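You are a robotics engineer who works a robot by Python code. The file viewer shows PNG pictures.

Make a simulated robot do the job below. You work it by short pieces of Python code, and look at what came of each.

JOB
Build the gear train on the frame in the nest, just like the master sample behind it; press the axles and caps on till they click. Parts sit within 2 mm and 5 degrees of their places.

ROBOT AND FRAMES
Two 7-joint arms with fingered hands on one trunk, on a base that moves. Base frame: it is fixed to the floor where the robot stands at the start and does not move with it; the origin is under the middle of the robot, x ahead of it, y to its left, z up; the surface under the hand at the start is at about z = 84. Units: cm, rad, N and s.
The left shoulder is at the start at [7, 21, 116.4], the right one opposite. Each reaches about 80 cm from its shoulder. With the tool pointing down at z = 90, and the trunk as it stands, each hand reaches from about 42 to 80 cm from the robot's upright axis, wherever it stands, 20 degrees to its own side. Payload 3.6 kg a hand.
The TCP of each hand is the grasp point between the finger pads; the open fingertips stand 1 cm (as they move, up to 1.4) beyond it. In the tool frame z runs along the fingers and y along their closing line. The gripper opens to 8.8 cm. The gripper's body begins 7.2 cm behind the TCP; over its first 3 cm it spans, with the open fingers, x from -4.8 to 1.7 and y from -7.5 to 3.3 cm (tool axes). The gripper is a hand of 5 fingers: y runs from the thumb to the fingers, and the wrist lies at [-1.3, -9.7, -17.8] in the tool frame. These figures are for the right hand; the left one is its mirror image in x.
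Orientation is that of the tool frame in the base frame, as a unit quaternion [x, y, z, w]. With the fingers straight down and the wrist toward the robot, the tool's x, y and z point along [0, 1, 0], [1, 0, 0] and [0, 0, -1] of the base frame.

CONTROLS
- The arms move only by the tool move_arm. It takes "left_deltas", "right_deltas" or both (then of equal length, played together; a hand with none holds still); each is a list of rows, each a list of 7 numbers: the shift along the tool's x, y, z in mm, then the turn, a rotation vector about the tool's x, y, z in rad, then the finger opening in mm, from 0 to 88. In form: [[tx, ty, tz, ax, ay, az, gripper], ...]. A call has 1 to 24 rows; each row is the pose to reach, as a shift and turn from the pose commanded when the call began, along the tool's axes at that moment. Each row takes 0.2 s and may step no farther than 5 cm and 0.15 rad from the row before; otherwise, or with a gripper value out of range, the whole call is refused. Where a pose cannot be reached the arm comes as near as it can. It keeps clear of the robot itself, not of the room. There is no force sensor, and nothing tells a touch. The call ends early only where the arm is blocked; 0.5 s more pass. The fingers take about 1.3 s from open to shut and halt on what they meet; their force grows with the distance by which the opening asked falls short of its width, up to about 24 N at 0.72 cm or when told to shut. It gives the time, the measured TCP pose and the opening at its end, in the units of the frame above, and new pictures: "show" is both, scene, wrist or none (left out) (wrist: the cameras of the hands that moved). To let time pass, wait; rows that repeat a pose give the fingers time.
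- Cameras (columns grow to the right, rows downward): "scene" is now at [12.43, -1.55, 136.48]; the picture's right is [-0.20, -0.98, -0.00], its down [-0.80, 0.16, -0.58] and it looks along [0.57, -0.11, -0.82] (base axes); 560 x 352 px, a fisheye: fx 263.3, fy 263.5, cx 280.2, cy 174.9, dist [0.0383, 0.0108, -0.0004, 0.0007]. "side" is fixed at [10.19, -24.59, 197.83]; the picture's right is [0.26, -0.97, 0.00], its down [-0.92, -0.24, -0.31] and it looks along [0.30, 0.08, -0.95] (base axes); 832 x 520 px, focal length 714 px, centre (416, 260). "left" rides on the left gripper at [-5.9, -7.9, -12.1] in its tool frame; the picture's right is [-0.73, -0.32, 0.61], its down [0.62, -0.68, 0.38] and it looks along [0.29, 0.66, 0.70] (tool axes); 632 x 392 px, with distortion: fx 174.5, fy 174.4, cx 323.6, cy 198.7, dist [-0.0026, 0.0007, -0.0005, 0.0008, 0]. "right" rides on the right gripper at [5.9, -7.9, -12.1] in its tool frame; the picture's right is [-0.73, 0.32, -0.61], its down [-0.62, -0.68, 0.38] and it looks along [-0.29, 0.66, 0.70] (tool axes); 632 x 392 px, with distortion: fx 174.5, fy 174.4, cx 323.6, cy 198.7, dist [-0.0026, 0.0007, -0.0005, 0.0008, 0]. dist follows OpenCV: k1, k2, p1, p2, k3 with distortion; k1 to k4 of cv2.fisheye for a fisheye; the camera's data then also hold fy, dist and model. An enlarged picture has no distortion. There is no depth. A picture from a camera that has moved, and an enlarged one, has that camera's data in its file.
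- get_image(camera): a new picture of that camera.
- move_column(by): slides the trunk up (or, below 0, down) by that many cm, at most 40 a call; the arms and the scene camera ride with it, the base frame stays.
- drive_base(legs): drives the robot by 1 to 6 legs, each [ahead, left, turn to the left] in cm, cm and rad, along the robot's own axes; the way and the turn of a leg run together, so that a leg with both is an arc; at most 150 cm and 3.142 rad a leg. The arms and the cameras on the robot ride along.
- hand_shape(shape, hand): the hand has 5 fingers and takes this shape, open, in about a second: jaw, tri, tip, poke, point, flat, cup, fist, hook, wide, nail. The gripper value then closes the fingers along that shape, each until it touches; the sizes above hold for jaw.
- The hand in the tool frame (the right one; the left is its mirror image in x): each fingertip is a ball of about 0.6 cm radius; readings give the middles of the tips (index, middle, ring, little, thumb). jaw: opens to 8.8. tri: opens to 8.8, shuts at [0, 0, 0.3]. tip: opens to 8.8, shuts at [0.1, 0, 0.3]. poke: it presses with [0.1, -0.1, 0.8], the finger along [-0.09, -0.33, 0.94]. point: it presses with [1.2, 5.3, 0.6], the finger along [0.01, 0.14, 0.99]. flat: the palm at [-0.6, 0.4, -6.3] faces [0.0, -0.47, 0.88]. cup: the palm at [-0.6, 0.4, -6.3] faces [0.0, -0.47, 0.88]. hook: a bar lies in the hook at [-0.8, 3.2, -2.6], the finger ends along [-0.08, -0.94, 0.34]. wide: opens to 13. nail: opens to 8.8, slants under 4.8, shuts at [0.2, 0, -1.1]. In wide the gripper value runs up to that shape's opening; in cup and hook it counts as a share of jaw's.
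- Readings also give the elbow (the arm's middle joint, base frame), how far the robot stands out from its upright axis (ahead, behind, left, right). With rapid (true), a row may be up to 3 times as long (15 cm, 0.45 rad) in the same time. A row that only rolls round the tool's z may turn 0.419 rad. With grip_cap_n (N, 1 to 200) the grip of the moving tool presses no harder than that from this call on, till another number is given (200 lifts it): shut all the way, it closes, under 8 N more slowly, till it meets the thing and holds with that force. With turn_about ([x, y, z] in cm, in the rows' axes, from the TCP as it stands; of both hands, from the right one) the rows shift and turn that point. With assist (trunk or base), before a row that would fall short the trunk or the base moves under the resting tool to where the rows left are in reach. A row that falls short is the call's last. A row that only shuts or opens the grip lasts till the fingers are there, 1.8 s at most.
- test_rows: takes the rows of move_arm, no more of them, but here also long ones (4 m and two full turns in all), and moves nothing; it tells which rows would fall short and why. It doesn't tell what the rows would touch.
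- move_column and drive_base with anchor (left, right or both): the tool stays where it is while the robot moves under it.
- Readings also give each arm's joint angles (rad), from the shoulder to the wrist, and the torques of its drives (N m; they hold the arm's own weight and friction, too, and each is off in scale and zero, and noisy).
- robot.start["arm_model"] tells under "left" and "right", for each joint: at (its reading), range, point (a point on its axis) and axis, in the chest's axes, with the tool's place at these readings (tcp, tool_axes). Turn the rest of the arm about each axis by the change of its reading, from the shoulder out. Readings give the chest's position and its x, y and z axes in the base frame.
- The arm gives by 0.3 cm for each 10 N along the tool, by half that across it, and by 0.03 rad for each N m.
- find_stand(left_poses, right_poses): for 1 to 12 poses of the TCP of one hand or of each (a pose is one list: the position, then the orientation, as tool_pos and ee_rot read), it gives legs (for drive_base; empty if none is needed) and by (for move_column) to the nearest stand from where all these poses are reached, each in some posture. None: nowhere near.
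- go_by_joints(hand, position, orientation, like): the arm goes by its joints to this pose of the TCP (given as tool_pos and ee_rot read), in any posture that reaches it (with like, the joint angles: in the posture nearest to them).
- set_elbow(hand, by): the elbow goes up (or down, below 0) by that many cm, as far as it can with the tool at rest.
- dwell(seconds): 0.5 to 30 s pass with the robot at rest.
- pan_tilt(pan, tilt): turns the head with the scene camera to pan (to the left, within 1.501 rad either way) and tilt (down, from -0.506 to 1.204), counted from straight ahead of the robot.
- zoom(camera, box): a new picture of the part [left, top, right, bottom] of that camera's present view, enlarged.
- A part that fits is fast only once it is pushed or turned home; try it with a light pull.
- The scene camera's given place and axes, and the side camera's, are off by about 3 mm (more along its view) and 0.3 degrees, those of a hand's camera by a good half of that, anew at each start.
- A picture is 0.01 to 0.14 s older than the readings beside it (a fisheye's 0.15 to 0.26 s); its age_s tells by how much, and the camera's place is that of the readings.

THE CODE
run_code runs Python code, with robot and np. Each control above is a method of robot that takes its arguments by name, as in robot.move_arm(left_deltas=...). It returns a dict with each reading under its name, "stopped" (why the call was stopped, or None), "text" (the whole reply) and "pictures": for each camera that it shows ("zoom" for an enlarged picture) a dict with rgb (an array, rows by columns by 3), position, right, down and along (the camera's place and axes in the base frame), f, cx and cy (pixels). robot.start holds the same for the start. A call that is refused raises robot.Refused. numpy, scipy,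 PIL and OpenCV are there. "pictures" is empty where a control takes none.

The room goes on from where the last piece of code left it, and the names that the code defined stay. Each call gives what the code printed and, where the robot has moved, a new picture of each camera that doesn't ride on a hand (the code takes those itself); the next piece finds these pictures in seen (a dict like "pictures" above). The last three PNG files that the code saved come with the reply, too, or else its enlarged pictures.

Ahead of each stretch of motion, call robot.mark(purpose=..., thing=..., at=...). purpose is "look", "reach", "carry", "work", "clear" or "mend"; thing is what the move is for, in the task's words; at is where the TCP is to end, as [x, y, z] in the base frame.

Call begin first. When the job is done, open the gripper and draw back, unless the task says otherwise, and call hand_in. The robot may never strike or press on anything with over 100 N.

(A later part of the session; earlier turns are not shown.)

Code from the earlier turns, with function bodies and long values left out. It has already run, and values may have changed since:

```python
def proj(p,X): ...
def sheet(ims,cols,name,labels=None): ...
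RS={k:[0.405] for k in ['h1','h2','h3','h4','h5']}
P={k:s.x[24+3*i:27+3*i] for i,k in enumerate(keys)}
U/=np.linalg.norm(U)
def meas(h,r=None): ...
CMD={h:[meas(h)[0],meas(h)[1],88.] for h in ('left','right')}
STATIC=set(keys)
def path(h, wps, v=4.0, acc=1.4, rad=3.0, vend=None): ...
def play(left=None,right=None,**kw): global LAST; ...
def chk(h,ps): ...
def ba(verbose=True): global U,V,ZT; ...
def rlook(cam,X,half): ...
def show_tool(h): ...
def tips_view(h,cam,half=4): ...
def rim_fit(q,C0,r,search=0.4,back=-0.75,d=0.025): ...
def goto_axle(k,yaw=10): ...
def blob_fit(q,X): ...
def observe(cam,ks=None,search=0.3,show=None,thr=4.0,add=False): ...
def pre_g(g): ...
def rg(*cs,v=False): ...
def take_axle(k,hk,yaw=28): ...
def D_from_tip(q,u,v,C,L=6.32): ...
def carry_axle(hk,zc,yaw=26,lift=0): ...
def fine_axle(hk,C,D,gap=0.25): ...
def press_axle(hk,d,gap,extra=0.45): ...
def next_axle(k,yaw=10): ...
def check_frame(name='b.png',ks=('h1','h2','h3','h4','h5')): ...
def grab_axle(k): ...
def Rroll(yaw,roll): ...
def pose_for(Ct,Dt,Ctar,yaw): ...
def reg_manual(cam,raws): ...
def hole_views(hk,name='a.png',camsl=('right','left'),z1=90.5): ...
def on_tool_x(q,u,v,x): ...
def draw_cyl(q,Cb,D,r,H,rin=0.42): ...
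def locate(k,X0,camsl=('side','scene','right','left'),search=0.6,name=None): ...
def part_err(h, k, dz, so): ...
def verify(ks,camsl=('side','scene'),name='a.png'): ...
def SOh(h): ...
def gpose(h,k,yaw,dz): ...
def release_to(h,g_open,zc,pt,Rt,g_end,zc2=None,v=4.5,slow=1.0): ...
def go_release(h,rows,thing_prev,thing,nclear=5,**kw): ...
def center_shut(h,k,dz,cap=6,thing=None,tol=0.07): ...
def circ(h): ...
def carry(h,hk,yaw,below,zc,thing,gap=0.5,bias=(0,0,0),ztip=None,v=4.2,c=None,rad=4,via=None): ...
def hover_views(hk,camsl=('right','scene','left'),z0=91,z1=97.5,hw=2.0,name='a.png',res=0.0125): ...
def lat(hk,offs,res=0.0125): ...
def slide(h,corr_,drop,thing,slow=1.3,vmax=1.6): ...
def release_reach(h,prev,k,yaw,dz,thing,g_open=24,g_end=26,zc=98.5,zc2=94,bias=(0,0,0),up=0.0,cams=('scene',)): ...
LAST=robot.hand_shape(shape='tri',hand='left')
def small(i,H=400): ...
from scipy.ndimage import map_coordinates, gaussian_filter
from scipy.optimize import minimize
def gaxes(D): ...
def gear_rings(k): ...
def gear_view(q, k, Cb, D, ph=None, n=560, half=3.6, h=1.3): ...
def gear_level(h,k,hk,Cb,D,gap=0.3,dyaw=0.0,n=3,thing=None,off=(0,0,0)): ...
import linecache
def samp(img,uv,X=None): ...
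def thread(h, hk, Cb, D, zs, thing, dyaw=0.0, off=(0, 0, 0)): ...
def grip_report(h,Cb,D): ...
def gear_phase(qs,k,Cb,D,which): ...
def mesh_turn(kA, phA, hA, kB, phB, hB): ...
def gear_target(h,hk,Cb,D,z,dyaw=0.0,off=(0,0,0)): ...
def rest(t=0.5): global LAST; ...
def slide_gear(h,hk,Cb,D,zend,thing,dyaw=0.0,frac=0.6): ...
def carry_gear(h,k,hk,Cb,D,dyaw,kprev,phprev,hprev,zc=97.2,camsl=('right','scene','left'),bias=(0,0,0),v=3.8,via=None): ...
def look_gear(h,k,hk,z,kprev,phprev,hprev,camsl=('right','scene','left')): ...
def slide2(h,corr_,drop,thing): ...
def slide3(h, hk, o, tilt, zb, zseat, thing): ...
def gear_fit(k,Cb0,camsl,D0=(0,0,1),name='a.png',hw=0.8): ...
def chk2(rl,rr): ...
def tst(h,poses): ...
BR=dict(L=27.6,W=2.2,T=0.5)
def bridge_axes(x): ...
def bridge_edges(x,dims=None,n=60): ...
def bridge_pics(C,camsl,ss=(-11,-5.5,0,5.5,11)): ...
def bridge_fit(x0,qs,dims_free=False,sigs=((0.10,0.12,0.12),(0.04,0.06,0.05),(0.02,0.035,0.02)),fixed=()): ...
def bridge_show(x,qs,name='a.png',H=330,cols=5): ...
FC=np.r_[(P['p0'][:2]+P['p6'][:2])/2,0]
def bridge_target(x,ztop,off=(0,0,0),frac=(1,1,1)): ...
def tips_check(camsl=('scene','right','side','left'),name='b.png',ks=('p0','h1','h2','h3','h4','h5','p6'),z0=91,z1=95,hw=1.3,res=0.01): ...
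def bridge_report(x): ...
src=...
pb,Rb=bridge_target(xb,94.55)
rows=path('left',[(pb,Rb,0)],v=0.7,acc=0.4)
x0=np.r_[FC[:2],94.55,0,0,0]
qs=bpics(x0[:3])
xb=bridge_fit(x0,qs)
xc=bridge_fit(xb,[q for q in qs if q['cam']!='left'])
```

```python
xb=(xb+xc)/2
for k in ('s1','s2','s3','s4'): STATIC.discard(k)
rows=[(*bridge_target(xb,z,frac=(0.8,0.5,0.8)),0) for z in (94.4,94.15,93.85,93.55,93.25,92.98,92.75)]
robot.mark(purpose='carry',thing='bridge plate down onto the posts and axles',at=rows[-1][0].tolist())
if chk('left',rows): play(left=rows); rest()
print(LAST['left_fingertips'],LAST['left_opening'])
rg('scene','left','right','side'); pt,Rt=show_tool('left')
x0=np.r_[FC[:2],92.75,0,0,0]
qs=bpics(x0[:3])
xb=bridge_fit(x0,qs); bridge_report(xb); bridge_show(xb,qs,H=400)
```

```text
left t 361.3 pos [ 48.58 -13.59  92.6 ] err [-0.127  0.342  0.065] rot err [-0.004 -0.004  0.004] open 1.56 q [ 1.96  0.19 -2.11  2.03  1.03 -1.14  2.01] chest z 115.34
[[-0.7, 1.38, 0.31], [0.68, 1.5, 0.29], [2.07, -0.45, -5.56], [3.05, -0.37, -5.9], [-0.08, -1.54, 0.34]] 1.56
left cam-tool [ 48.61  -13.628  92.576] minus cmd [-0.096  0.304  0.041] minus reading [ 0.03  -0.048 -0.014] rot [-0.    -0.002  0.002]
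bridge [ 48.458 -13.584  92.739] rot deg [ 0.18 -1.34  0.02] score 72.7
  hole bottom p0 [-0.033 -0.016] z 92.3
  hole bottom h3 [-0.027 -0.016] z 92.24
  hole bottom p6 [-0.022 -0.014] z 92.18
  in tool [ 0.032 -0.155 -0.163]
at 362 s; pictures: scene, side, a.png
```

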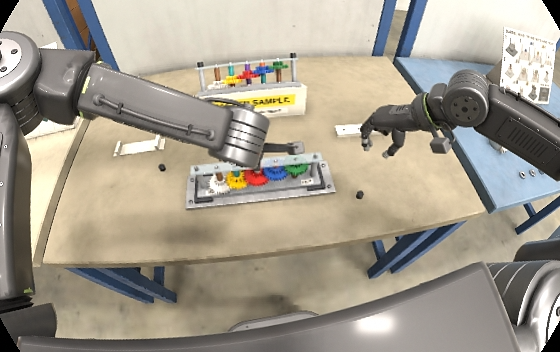

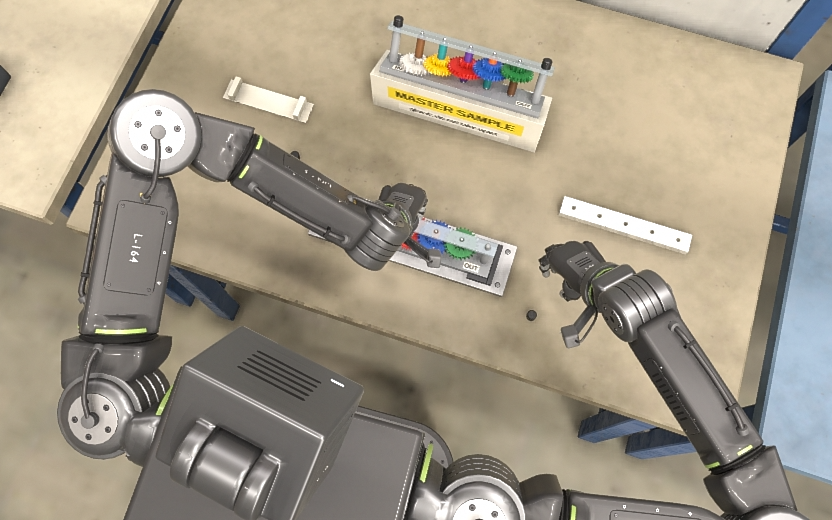

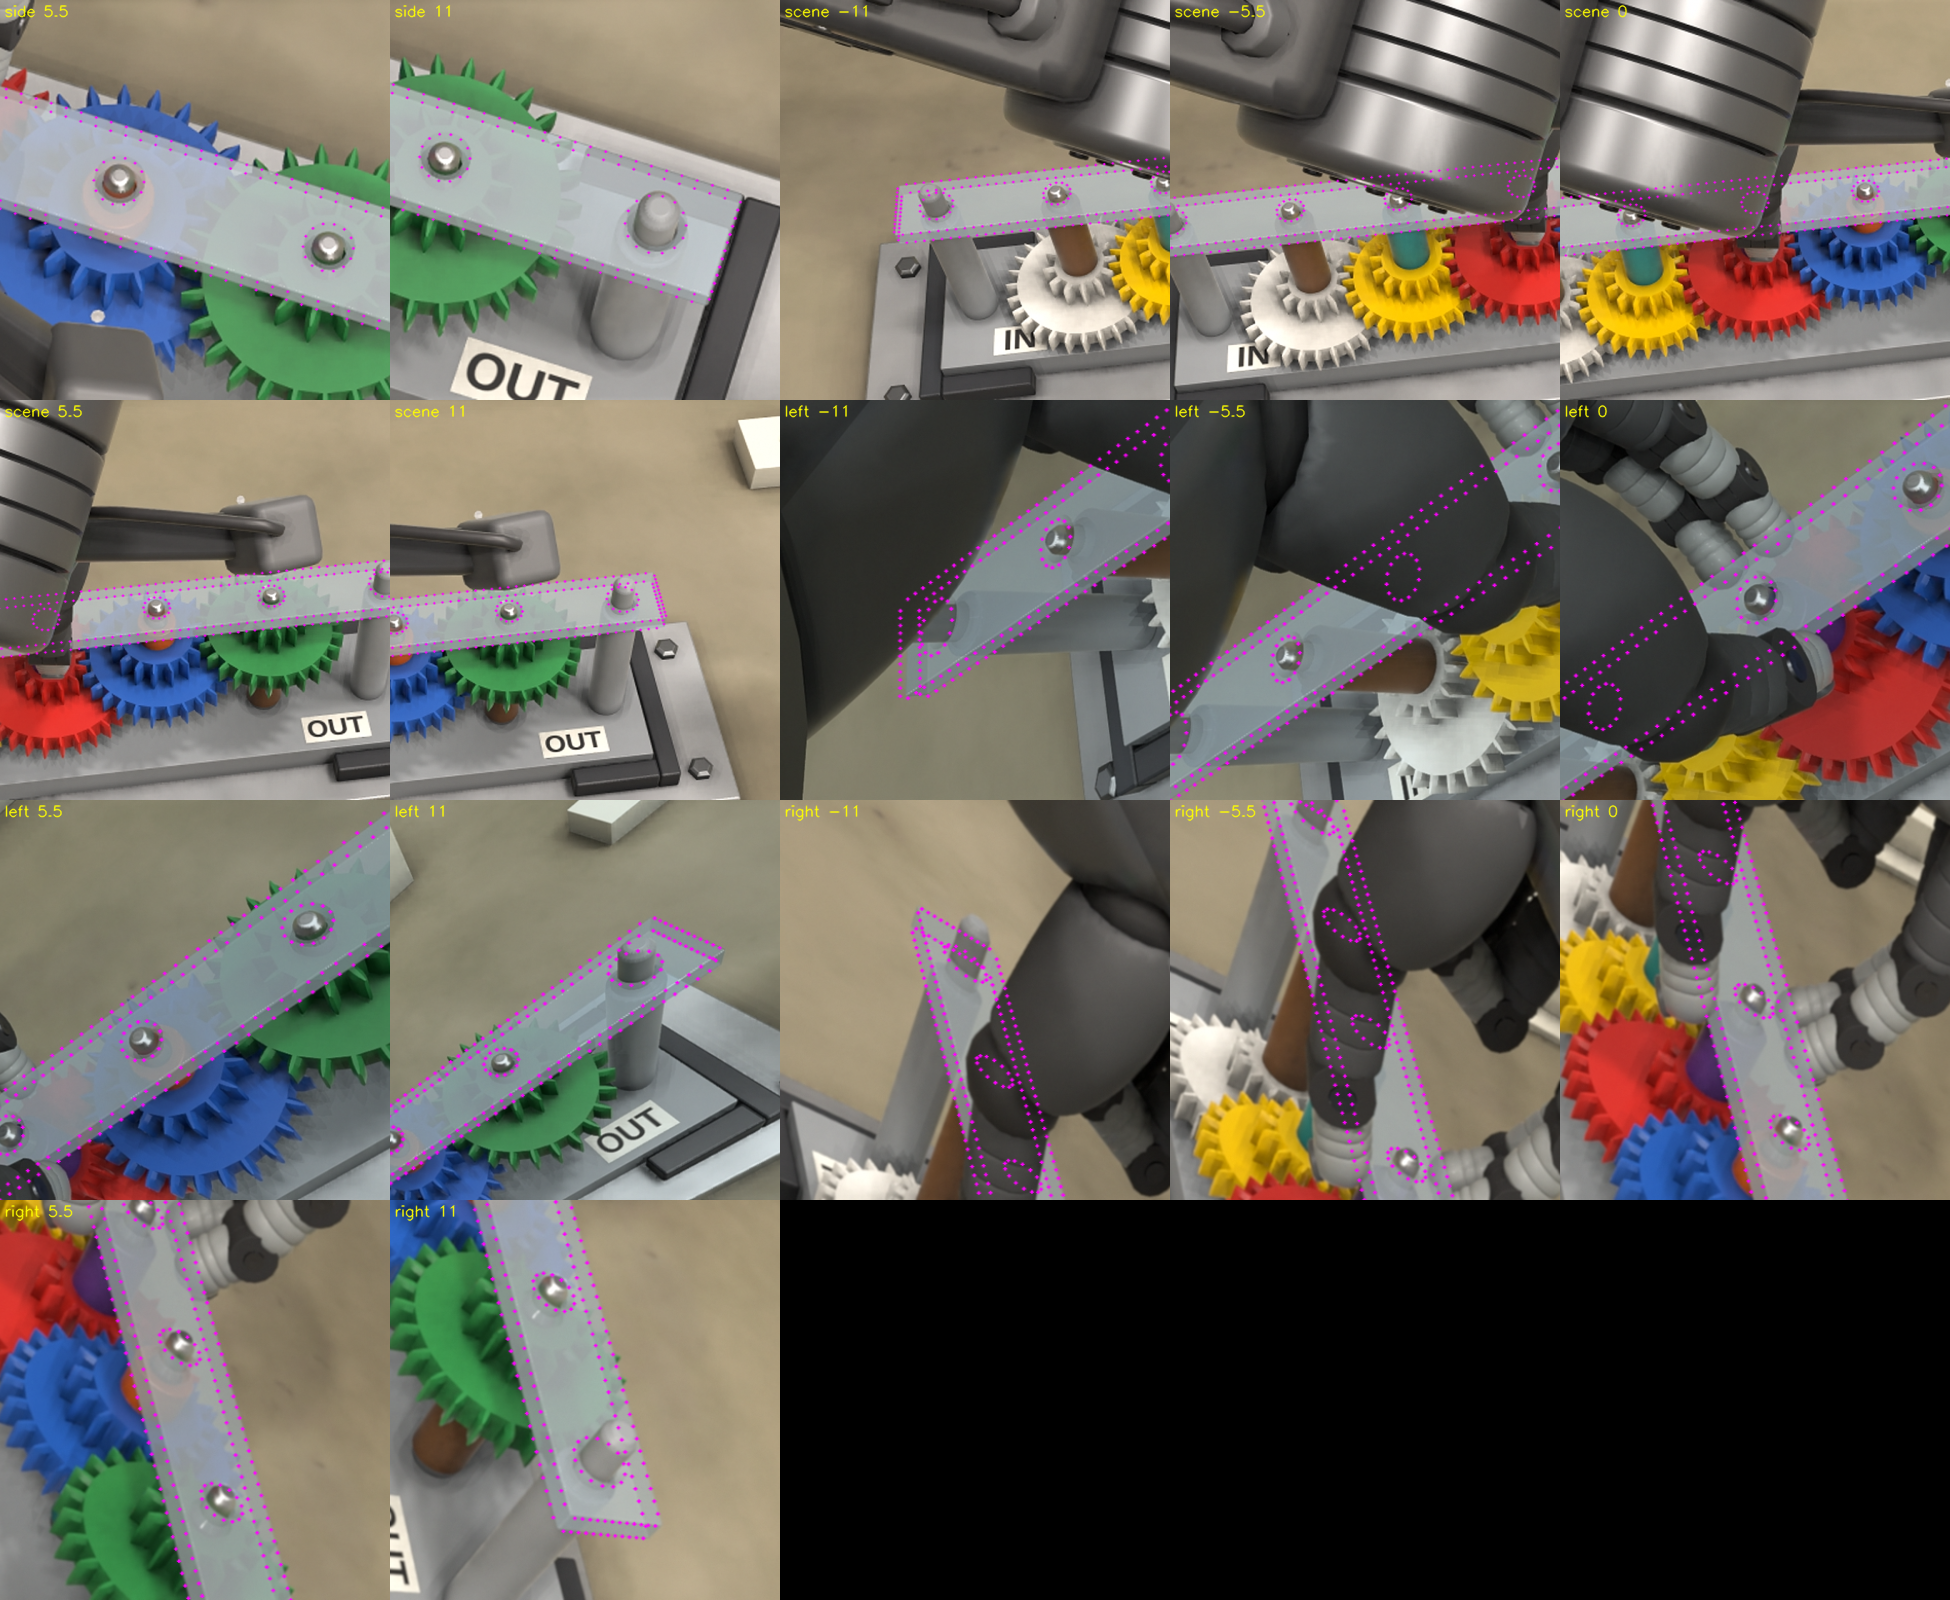

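```python
verify(['capA','capB'],('side','scene'),'c.png')
p,R,_=CMD['left']
pl,Rl=gpose('left','capA',-42,0.62); pl=pl+[0.15,-0.3,0]
pr,Rr=gpose('right','capB',42,0.62); pr=pr+[0.03,0.03,0.02]
rl=release_to('left',36,97.6,pl,Rl,27,zc2=95.5)[1:-1]
rr=path('right',[(pr+[0,0,5],Rr,27),(pr,Rr,27)],v=2.0,acc=0.7)
rr=[tuple(CMD['right'])]*max(0,len(rl)-len(rr))+rr
if chk2(rl,rr):
    robot.mark(purpose='clear',thing='bridge plate',at=p.tolist())
    play(left=[(p,R,36)])
    robot.mark(purpose='reach',thing='the two caps',at=pl.tolist())
    play(left=rl,right=rr); rest()
rg('scene','left','right','side',v=True); show_tool('left'); show_tool('right')
er=part_err('right','capB',0.62,np.array([-0.05,0.0,0.27])); el=part_err('left','capA',0.62,np.array([0.03,0.02,0.3])); print(er,el)
sheet([small(tips_view(h,c,3.0)) for h,c in (('right','right'),('right','scene'),('left','left'),('left','scene'))],2,'a.png')
x0=np.r_[FC[:2],92.7,0,0,0]
qs=bridge_pics(x0[:3],('side','scene'))
xs=bridge_fit(x0,qs); bridge_report(xs); bridge_show(xs,qs,'b.png',H=400)
```

```text
capA side [ 0.02 -0.    0.  ] 5.9
capA scene [-0.01 -0.01  0.  ] 5.3
capB side [-0.02  0.02  0.  ] 6.1
capB scene [ 0. -0.  0.] 5.8
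left t 363.6 pos [ 48.59 -13.57  92.59] err [-0.117  0.362  0.055] rot err [-0.004 -0.004  0.004] open 3.64 q [ 1.96  0.19 -2.11  2.03  1.03 -1.14  2.01] chest z 115.34
left t 366.9 pos [58.23 10.27 85.07] err [-0.096  0.435 -0.104] rot err [-0.003 -0.004  0.003] open 2.71 q [ 1.71  0.9  -2.17  1.7   1.57 -0.43  0.05] chest z 115.25
right t 366.9 pos [ 40.96 -35.44  85.2 ] err [-0.095  0.148  0.004] rot err [ 0.002 -0.001  0.002] open 2.67 q [ 1.62  1.49 -2.1   2.31  1.08 -0.58  0.24] chest z 115.25
scene reg ['b1', 'b2', 'b3', 'b4', 'capB'] G world [-0.012 -0.003 -0.012] [ 0.012  0.013 -0.03 ] max 0.015
left no landmarks
right reg ['b4', 'capB'] G world [ 0.053 -0.047  0.034] [-0.012 -0.018 -0.018] max 0.011
side reg ['b2', 'b3', 'b4'] G world [0. 0. 0.] [ 0. -0.  0.] max 0.011
left cam-tool [58.221 10.389 85.377] minus cmd [-0.106  0.554  0.203] minus reading [-0.009  0.119  0.287] rot [-0.001 -0.003  0.002]
right cam-tool [ 41.054 -35.517  85.182] minus cmd [-0.     0.071 -0.014] minus reading [ 0.094 -0.067 -0.028] rot [0.002 0.    0.001]
right capB own-camera fit [-0.04 -0.03  0.  ] 4.5 part in tool [-0.056 -0.09   0.306]
left capA own-camera fit [0.14 0.13 0.  ] 4.0 part in tool [-0.219  0.135  0.503]
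[-0.006 -0.09   0.036] [-0.249  0.115  0.203]
bridge [ 48.501 -13.58   92.674] rot deg [-0.17 -1.68 -0.15] score 50.2
  hole bottom p0 [ 0.05  -0.017] z 92.16
  hole bottom h3 [ 0.019 -0.015] z 92.17
  hole bottom p6 [-0.013 -0.011] z 92.19
  in tool [-24.329   8.779  -7.298]
at 367 s; pictures: scene, side, c.png, a.png, b.png
```

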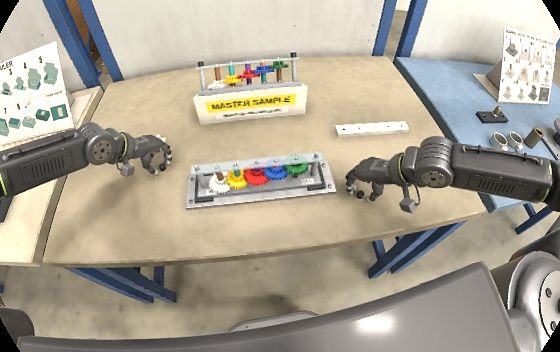

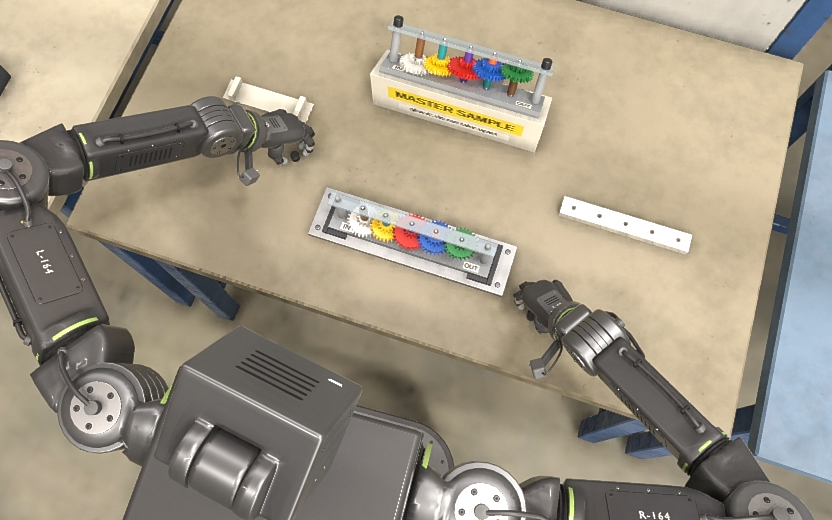

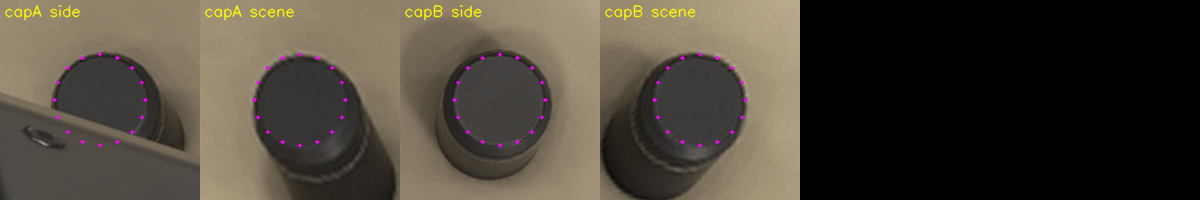

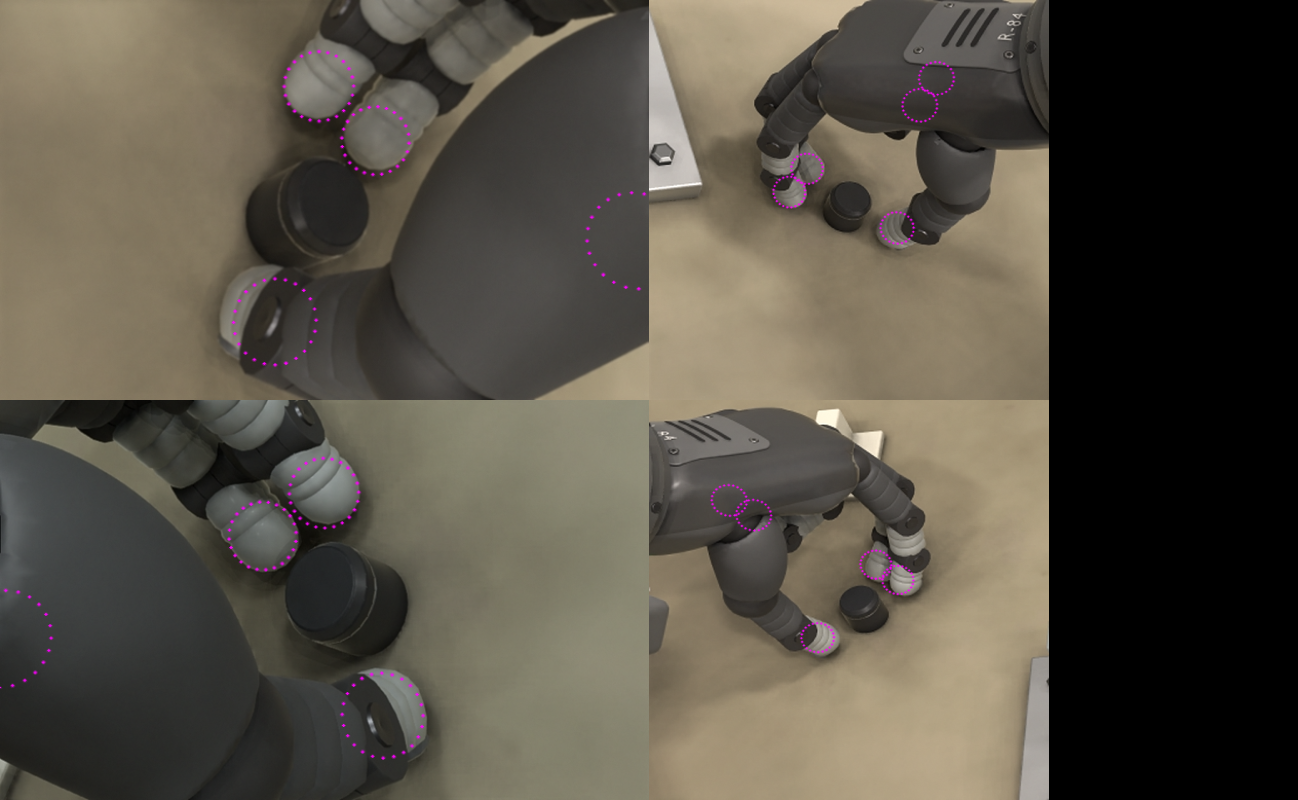

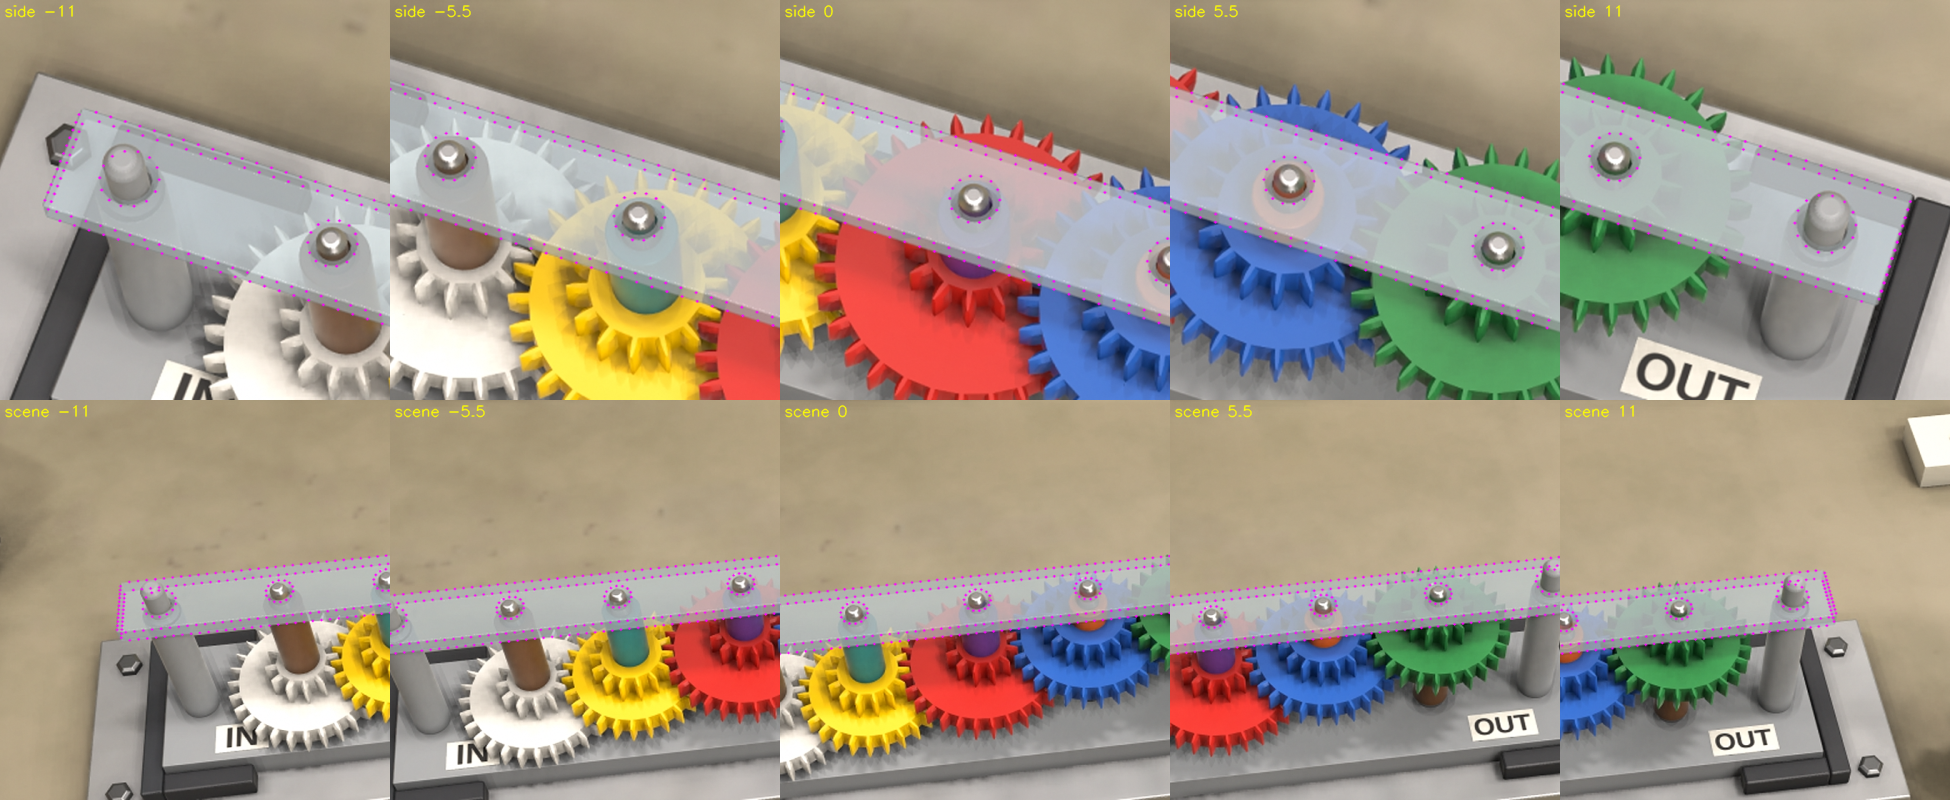

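```python
p,R,g=CMD['left']; pl=p+R@np.array([-0.15,0.02,0]); p,Rr,gr=CMD['right']; pr=p+Rr@np.array([0,-0.08,0])
robot.mark(purpose='reach',thing='the two caps',at=pl.tolist())
play(left=[(pl,R,g),(pl,R,0)],right=[(pr,Rr,gr),(pr,Rr,0)],grip_cap_n=8); rest()
STATIC.discard('capA'); STATIC.discard('capB')
for h in ('left','right'): print(LAST[h+'_fingertips'],circ(h),meas(h)[0])
belowL=meas('left')[0][2]+0.08-ZT; belowR=meas('right')[0][2]-0.03-ZT; print(belowL,belowR)
ZPIN=93.75
if all(0.95<circ(h)[1]<1.4 for h in ('left','right')):
    p,R,g=CMD['left']; c=circ('left')[0]*0.7
    tl=np.r_[P['p0'][:2],ZPIN+0.45+belowL]-R@np.r_[c,0]+[0.16,-0.33,-0.05]
    rl=path('left',[(np.r_[p[:2],96.8],R,0),(np.r_[tl[:2],96.8],R,0),(tl,R,0)],v=3.0,acc=1.0,rad=3.0)
    p,R,g=CMD['right']; c=circ('right')[0]*0.7
    tr=np.r_[P['p6'][:2],ZPIN+0.45+belowR]-R@np.r_[c,0]+[0.03,0.04,0.03]
    rr=path('right',[(np.r_[p[:2],96.8],R,0),(np.r_[tr[:2],96.8],R,0),(tr,R,0)],v=3.0,acc=1.0,rad=3.0)
    robot.mark(purpose='carry',thing='the two caps to the posts',at=tl.tolist())
    if chk2(rl,rr): play(left=rl,right=rr); rest()
    rg('scene','left','right','side',v=True)
    for h in ('left','right'): show_tool(h); print(LAST[h+'_fingertips'],circ(h))
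    hover_views('p0',('left','scene','side','right'),z0=91.5,z1=97.5,name='a.png')
    hover_views('p6',('right','scene','side','left'),z0=91.5,z1=97.5,name='b.png')
```

```text
left t 369.4 pos [58.25  9.97 85.19] err [0.009 0.26  0.016] rot err [-0.003 -0.004  0.003] open 0.83 q [ 1.72  0.9  -2.17  1.7   1.56 -0.43  0.07] chest z 115.25
right t 369.4 pos [ 40.94 -35.69  85.22] err [-0.055 -0.049  0.024] rot err [ 0.002 -0.001  0.002] open 0.74 q [ 1.62  1.5  -2.1   2.31  1.08 -0.58  0.24] chest z 115.25
[[-0.67, 1.05, 0.38], [0.74, 1.01, 0.29], [2.04, -0.49, -5.24], [3.03, -0.68, -5.85], [0.05, -1.1, 0.21]] (array([0.008, 0.082]), np.float64(1.182267090029904), np.float64(0.2933333333333333)) [58.25  9.97 85.19]
[[0.69, 0.56, 0.26], [-0.67, 0.88, 0.4], [-2.11, -0.58, -5.24], [-3.07, -0.61, -5.82], [-0.01, -1.28, 0.22]] (array([-0.196, -0.156]), np.float64(1.1392682309603306), np.float64(0.29333333333333333)) [ 40.94 -35.69  85.22]
1.1758535613899426 1.0958535613899443
left t 373.1 pos [49.24 -1.23 95.26] err [-0.153  0.257 -0.066] rot err [-0.003 -0.004  0.003] open 0.84 q [ 1.94  0.84 -2.08  2.17  1.16 -0.73  0.81] chest z 115.41
right t 373.1 pos [ 47.72 -25.63  95.29] err [-0.015  0.099 -0.036] rot err [ 0.002 -0.001  0.002] open 0.58 q [ 1.8   1.11 -1.92  2.25  1.24 -0.81  0.54] chest z 115.41
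scene reg ['b1', 'b2', 'b3'] G world [-0.043 -0.005  0.03 ] [ 0.029  0.004 -0.028] max 0.067
left reg ['b1', 'b2'] G world [-0.08  -0.028 -0.033] [-0.013  0.032  0.018] max 0.039
right reg ['b3', 'b4'] G world [ 0.042  0.039 -0.007] [ 0.026 -0.021  0.017] max 0.016
side reg ['b2'] G world [-0.  0.  0.] [0. 0. 0.] max 0.013
left cam-tool [49.295 -1.197 95.289] minus cmd [-0.098  0.291 -0.037] minus reading [ 0.055  0.033 -0.021] rot [-0.002 -0.003  0.002]
[[-0.74, 0.92, 0.26], [0.79, 1.03, 0.26], [2.15, -0.41, -5.46], [3.13, -0.55, -5.92], [0.05, -1.1, 0.21]] (array([0.089, 0.08 ]), np.float64(1.180527942228129), np.float64(0.24333333333333332))
right cam-tool [ 47.695 -25.73   95.354] minus cmd [-0.04  -0.002  0.028] minus reading [-0.015 -0.1    0.064] rot [0.    0.001 0.003]
[[0.78, 0.53, 0.31], [-0.56, 0.83, 0.39], [-2.08, -0.37, -5.46], [-3.09, -0.51, -5.85], [0.01, -1.34, 0.34]] (array([-0.088, -0.206]), np.float64(1.1382842885232805), np.float64(0.3466666666666667))
at 374 s; pictures: scene, side, a.png, b.png
```

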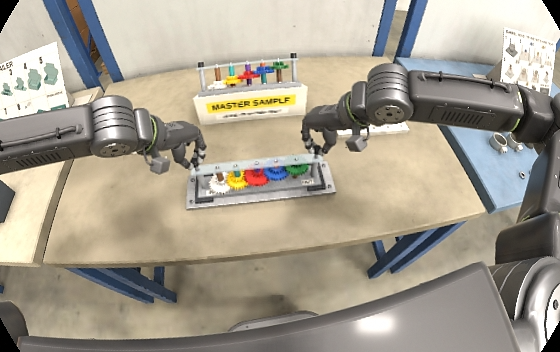

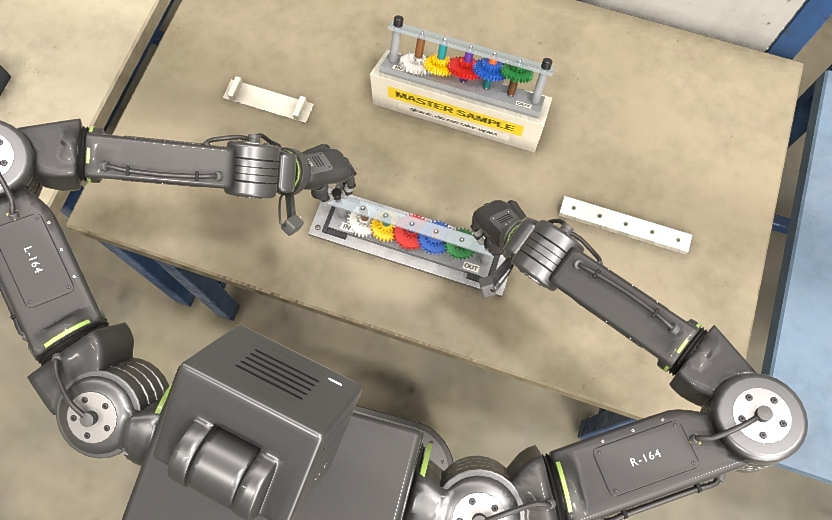

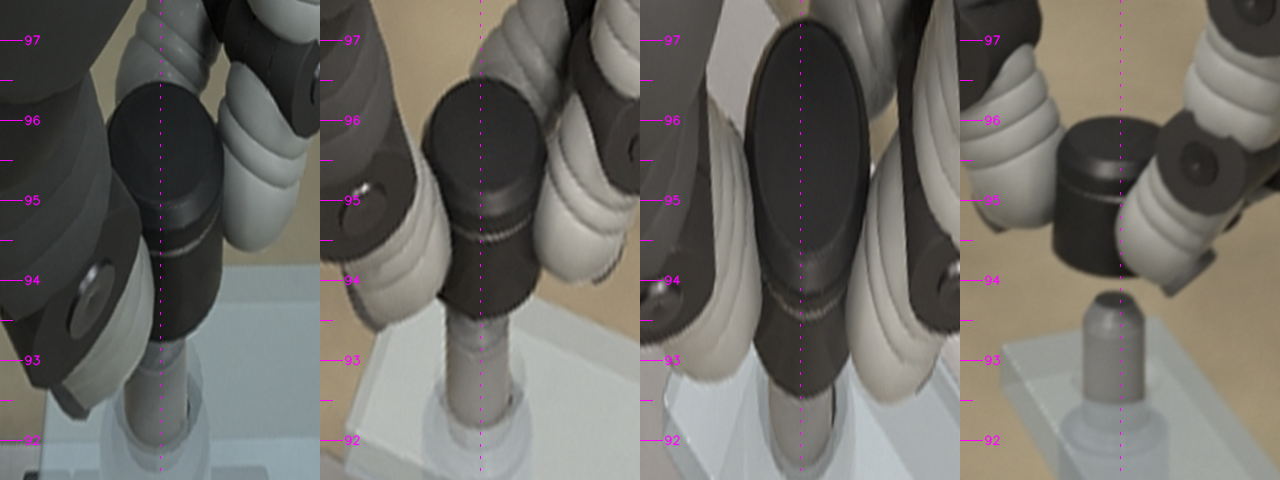

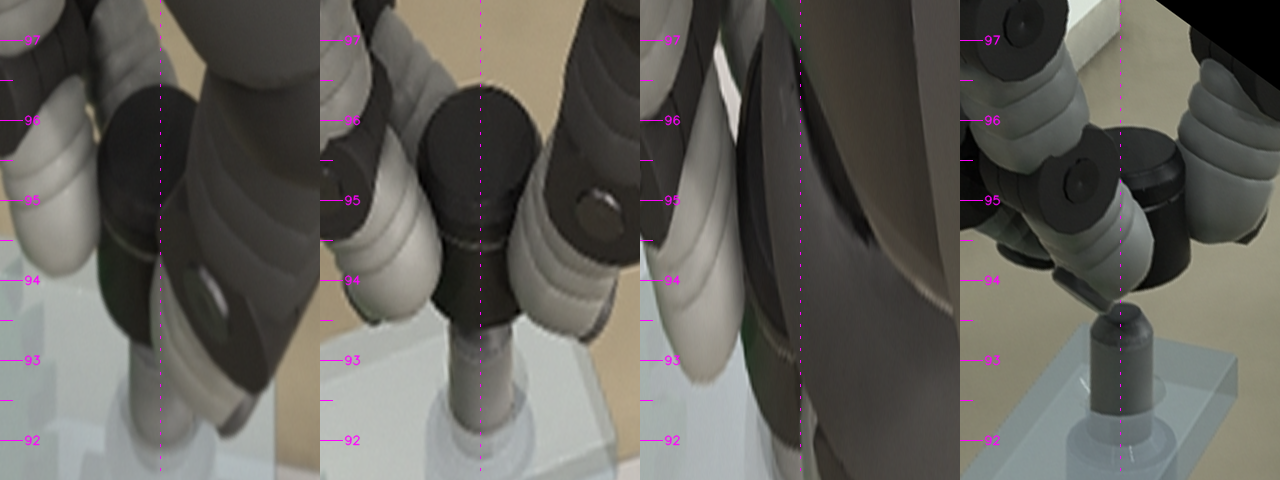

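```python
ol=lat('p0',dict(left=5,scene=4,side=4,right=0)); orr=lat('p6',dict(right=-2,scene=0,left=6))
pl,Rl,_=CMD['left']; pr,Rr,_=CMD['right']; pl=pl-ol; pr=pr-orr
zl=[0.2,0.5,0.85,1.2,1.45,1.62]; zr=[0.2,0.5,0.85,1.15,1.38,1.55]
robot.mark(purpose='work',thing='the two caps, pressed onto the posts',at=(pl-[0,0,zl[-1]]).tolist())
tq={h:np.array(LAST[h+'_joint torques']) for h in ('left','right')}
play(left=[(pl-[0,0,z],Rl,0) for z in zl],right=[(pr-[0,0,z],Rr,0) for z in zr]); rest()
rg('scene','left','right','side')
for h in ('left','right'): show_tool(h); print(LAST[h+'_fingertips'],circ(h),np.array(LAST[h+'_joint torques'])-tq[h])
hover_views('p0',('left','scene','side','right'),z0=91,z1=96,name='a.png',res=0.01)
hover_views('p6',('right','scene','side','left'),z0=91,z1=96,name='b.png',res=0.01)
```

```text
offset [-0.024 -0.063] resid [ 0.002  0.003 -0.008  0.004]
offset [-0.082  0.026] resid [-0.007  0.009 -0.004]
left t 375.3 pos [49.39 -1.21 93.76] err [-0.027  0.214  0.054] rot err [-0.002 -0.005  0.003] open 0.88 q [ 1.89  0.84 -2.08  2.17  1.1  -0.71  0.83] chest z 115.42
right t 375.3 pos [ 47.83 -25.75  93.88] err [0.013 0.004 0.104] rot err [ 0.001 -0.003  0.002] open 0.77 q [ 1.76  1.1  -1.93  2.24  1.19 -0.79  0.56] chest z 115.42
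left cam-tool [49.349 -1.164 93.719] minus cmd [-0.068  0.26   0.013] minus reading [-0.031  0.066 -0.011] rot [ 0.    -0.002  0.002]
[[-0.72, 0.87, 0.28], [0.79, 0.91, 0.29], [2.15, -0.41, -5.46], [3.13, -0.55, -5.92], [-0.05, -1.13, 0.19]] (array([0.058, 0.018]), np.float64(1.153509689121276), np.float64(0.25333333333333335)) [-0.98 -0.05 -0.84  0.3   0.01 -0.22 -0.01]
right cam-tool [ 47.756 -25.732  93.912] minus cmd [-0.061  0.023  0.136] minus reading [-0.074  0.018  0.042] rot [-0.001 -0.     0.   ]
[[0.77, 0.58, 0.27], [-0.57, 0.79, 0.3], [-2.08, -0.37, -5.46], [-3.09, -0.51, -5.85], [0.04, -1.24, 0.21]] (array([-0.032, -0.155]), np.float64(1.087489518286057), np.float64(0.26)) [ 0.25 -0.06 -0.04  0.15  0.02 -0.05 -0.01]
at 376 s; pictures: scene, side, a.png, b.png
```

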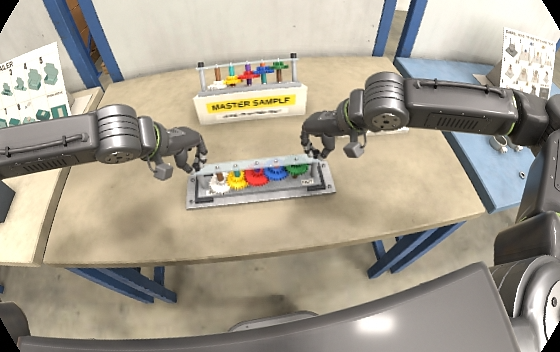

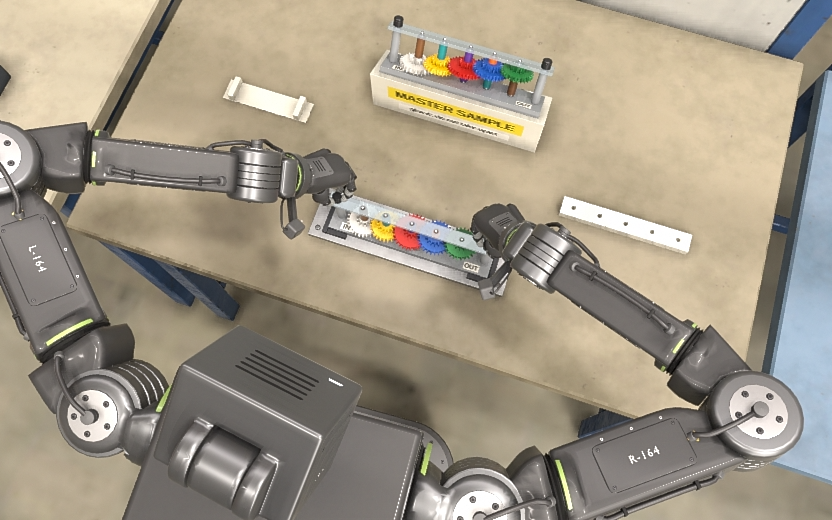

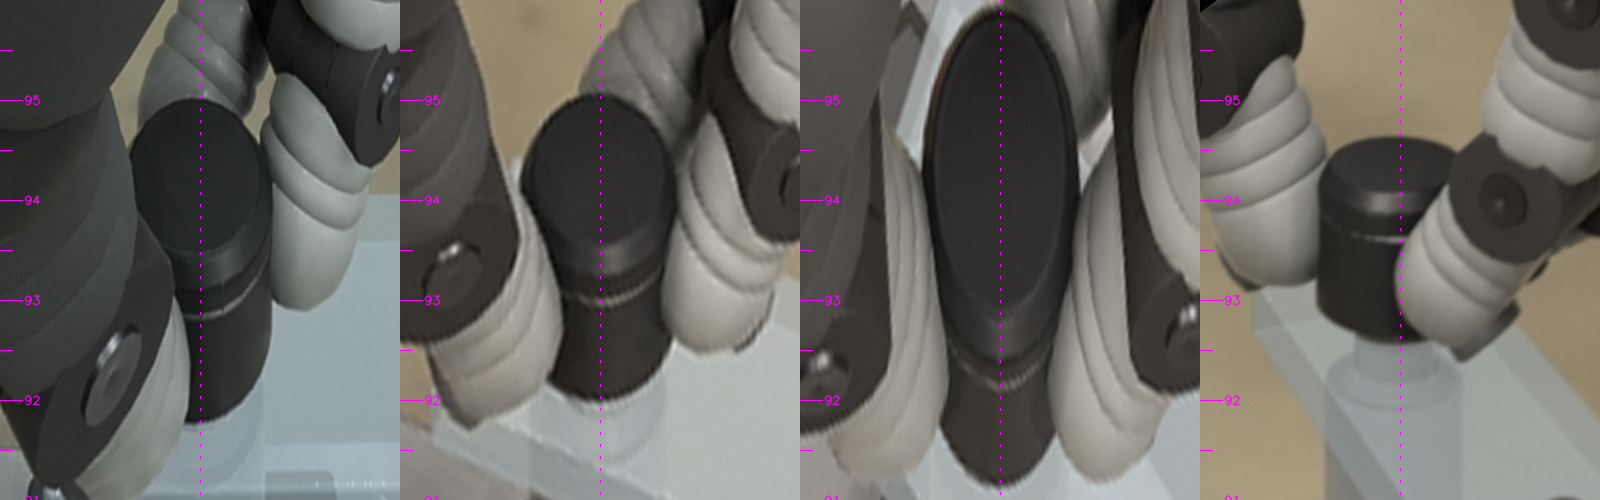

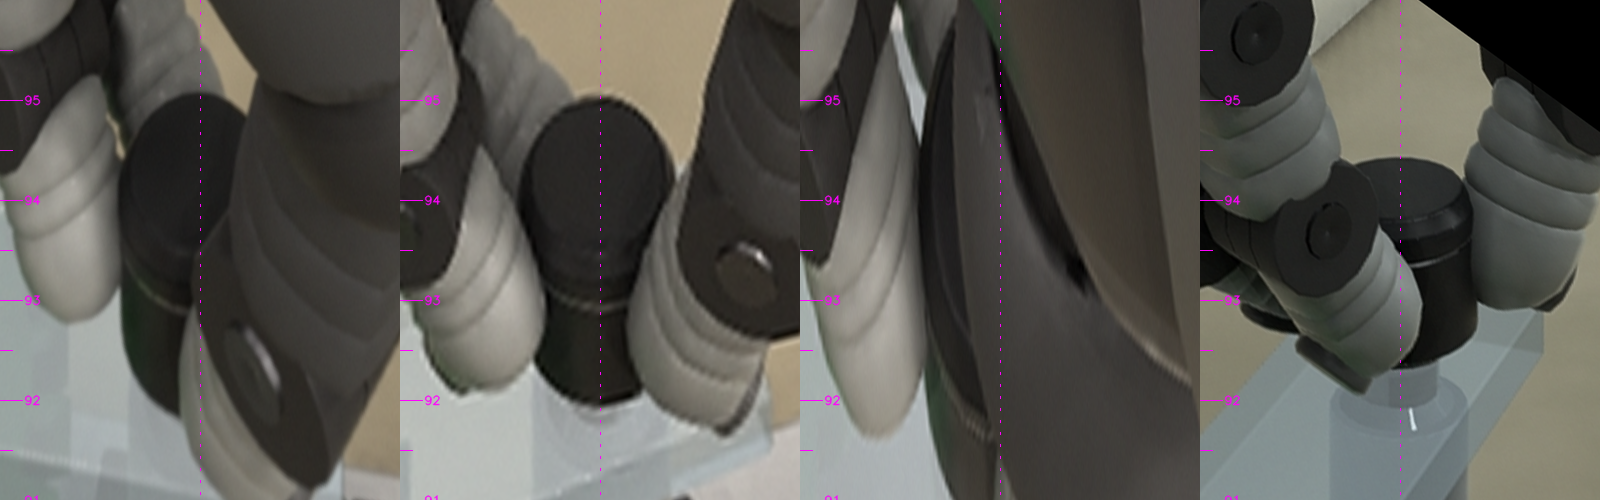

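```python
def cap_z(k,cams=('scene',),XY=None,zr=(93.8,94.6)):
    out=[]
    for cc in cams:
        xy=P[k][:2] if XY is None else XY; X=np.r_[xy,np.mean(zr)]; q=rlook(cc,X,2.0); im=gaussian_filter(q['rgb'].astype(float),(1,1,0))
        d=X-q['position']; d[2]=0; d/=np.linalg.norm(d); a=np.array([d[1],-d[0],0]); t=np.radians(np.linspace(-35,35,15)); e=np.cos(t)[:,None]*d+np.sin(t)[:,None]*a
        zs=np.arange(zr[0],zr[1],0.005)
        sc=[(samp(im,q,np.r_[xy,z+0.03]+e*0.66)-samp(im,q,np.r_[xy,z-0.03]+e*0.66)).mean() for z in zs]
        out.append(round(float(zs[int(np.argmax(sc))]),3))
    return out
print('before',cap_z('p0',('scene','left','right')),cap_z('p6',('scene','right','left')))
pl,Rl,_=CMD['left']; pr,Rr,_=CMD['right']
zs=[0.12,0.25,0.4,0.55,0.65]
robot.mark(purpose='work',thing='the two caps, pressed till they click',at=(pl-[0,0,0.65]).tolist())
play(left=[(pl-[0,0,z],Rl,0) for z in zs],right=[(pr-[0,0,z],Rr,0) for z in zs],grip_cap_n=13); rest()
rg('scene','left','right','side')
for h in ('left','right'): show_tool(h); print(LAST[h+'_fingertips'],circ(h),np.array(LAST[h+'_joint torques'])-tq[h])
print('after',cap_z('p0',('scene','left','right')),cap_z('p6',('scene','right','left')))
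hover_views('p0',('left','scene','side','right'),z0=91,z1=96,name='a.png',res=0.01)
hover_views('p6',('right','scene','side','left'),z0=91,z1=96,name='b.png',res=0.01)
```

```text
before [94.335, 94.275, 94.365] [94.285, 94.34, 94.145]
left t 377.2 pos [49.18 -1.26 93.62] err [-0.237  0.164  0.564] rot err [-0.005 -0.004  0.003] open 1.03 q [ 1.88  0.83 -2.08  2.16  1.09 -0.71  0.84] chest z 115.51
right t 377.2 pos [ 47.59 -25.7   93.62] err [-0.227  0.054  0.494] rot err [ 0.003 -0.004  0.002] open 0.74 q [ 1.75  1.1  -1.93  2.23  1.18 -0.78  0.56] chest z 115.51
left cam-tool [49.217 -1.173 93.592] minus cmd [-0.2    0.251  0.536] minus reading [ 0.037  0.087 -0.018] rot [-0.003 -0.006  0.003]
[[-0.69, 0.77, 0.23], [0.83, 0.82, 0.27], [2.15, -0.41, -5.46], [3.13, -0.55, -5.92], [0.07, -1.03, 0.18]] (array([0.095, 0.041]), np.float64(1.0712050488203126), np.float64(0.22666666666666666)) [-4.73 -0.48 -4.81  0.56  0.41 -0.89 -0.08]
right cam-tool [ 47.693 -25.661  93.56 ] minus cmd [-0.124  0.094  0.434] minus reading [ 0.103  0.039 -0.06 ] rot [ 0.001 -0.003  0.003]
[[0.7, 0.4, 0.3], [-0.85, 0.86, 0.31], [-2.08, -0.37, -5.46], [-3.12, -0.39, -5.84], [0.03, -1.2, 0.23]] (array([-0.298, -0.122]), np.float64(1.1266172217190435), np.float64(0.27999999999999997)) [-3.23 -0.21 -3.24 -0.16  0.11 -0.73 -0.05]
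after [94.26, 94.235, 94.195] [94.235, 94.26, 94.175]
at 378 s; pictures: scene, side, a.png, b.png
```

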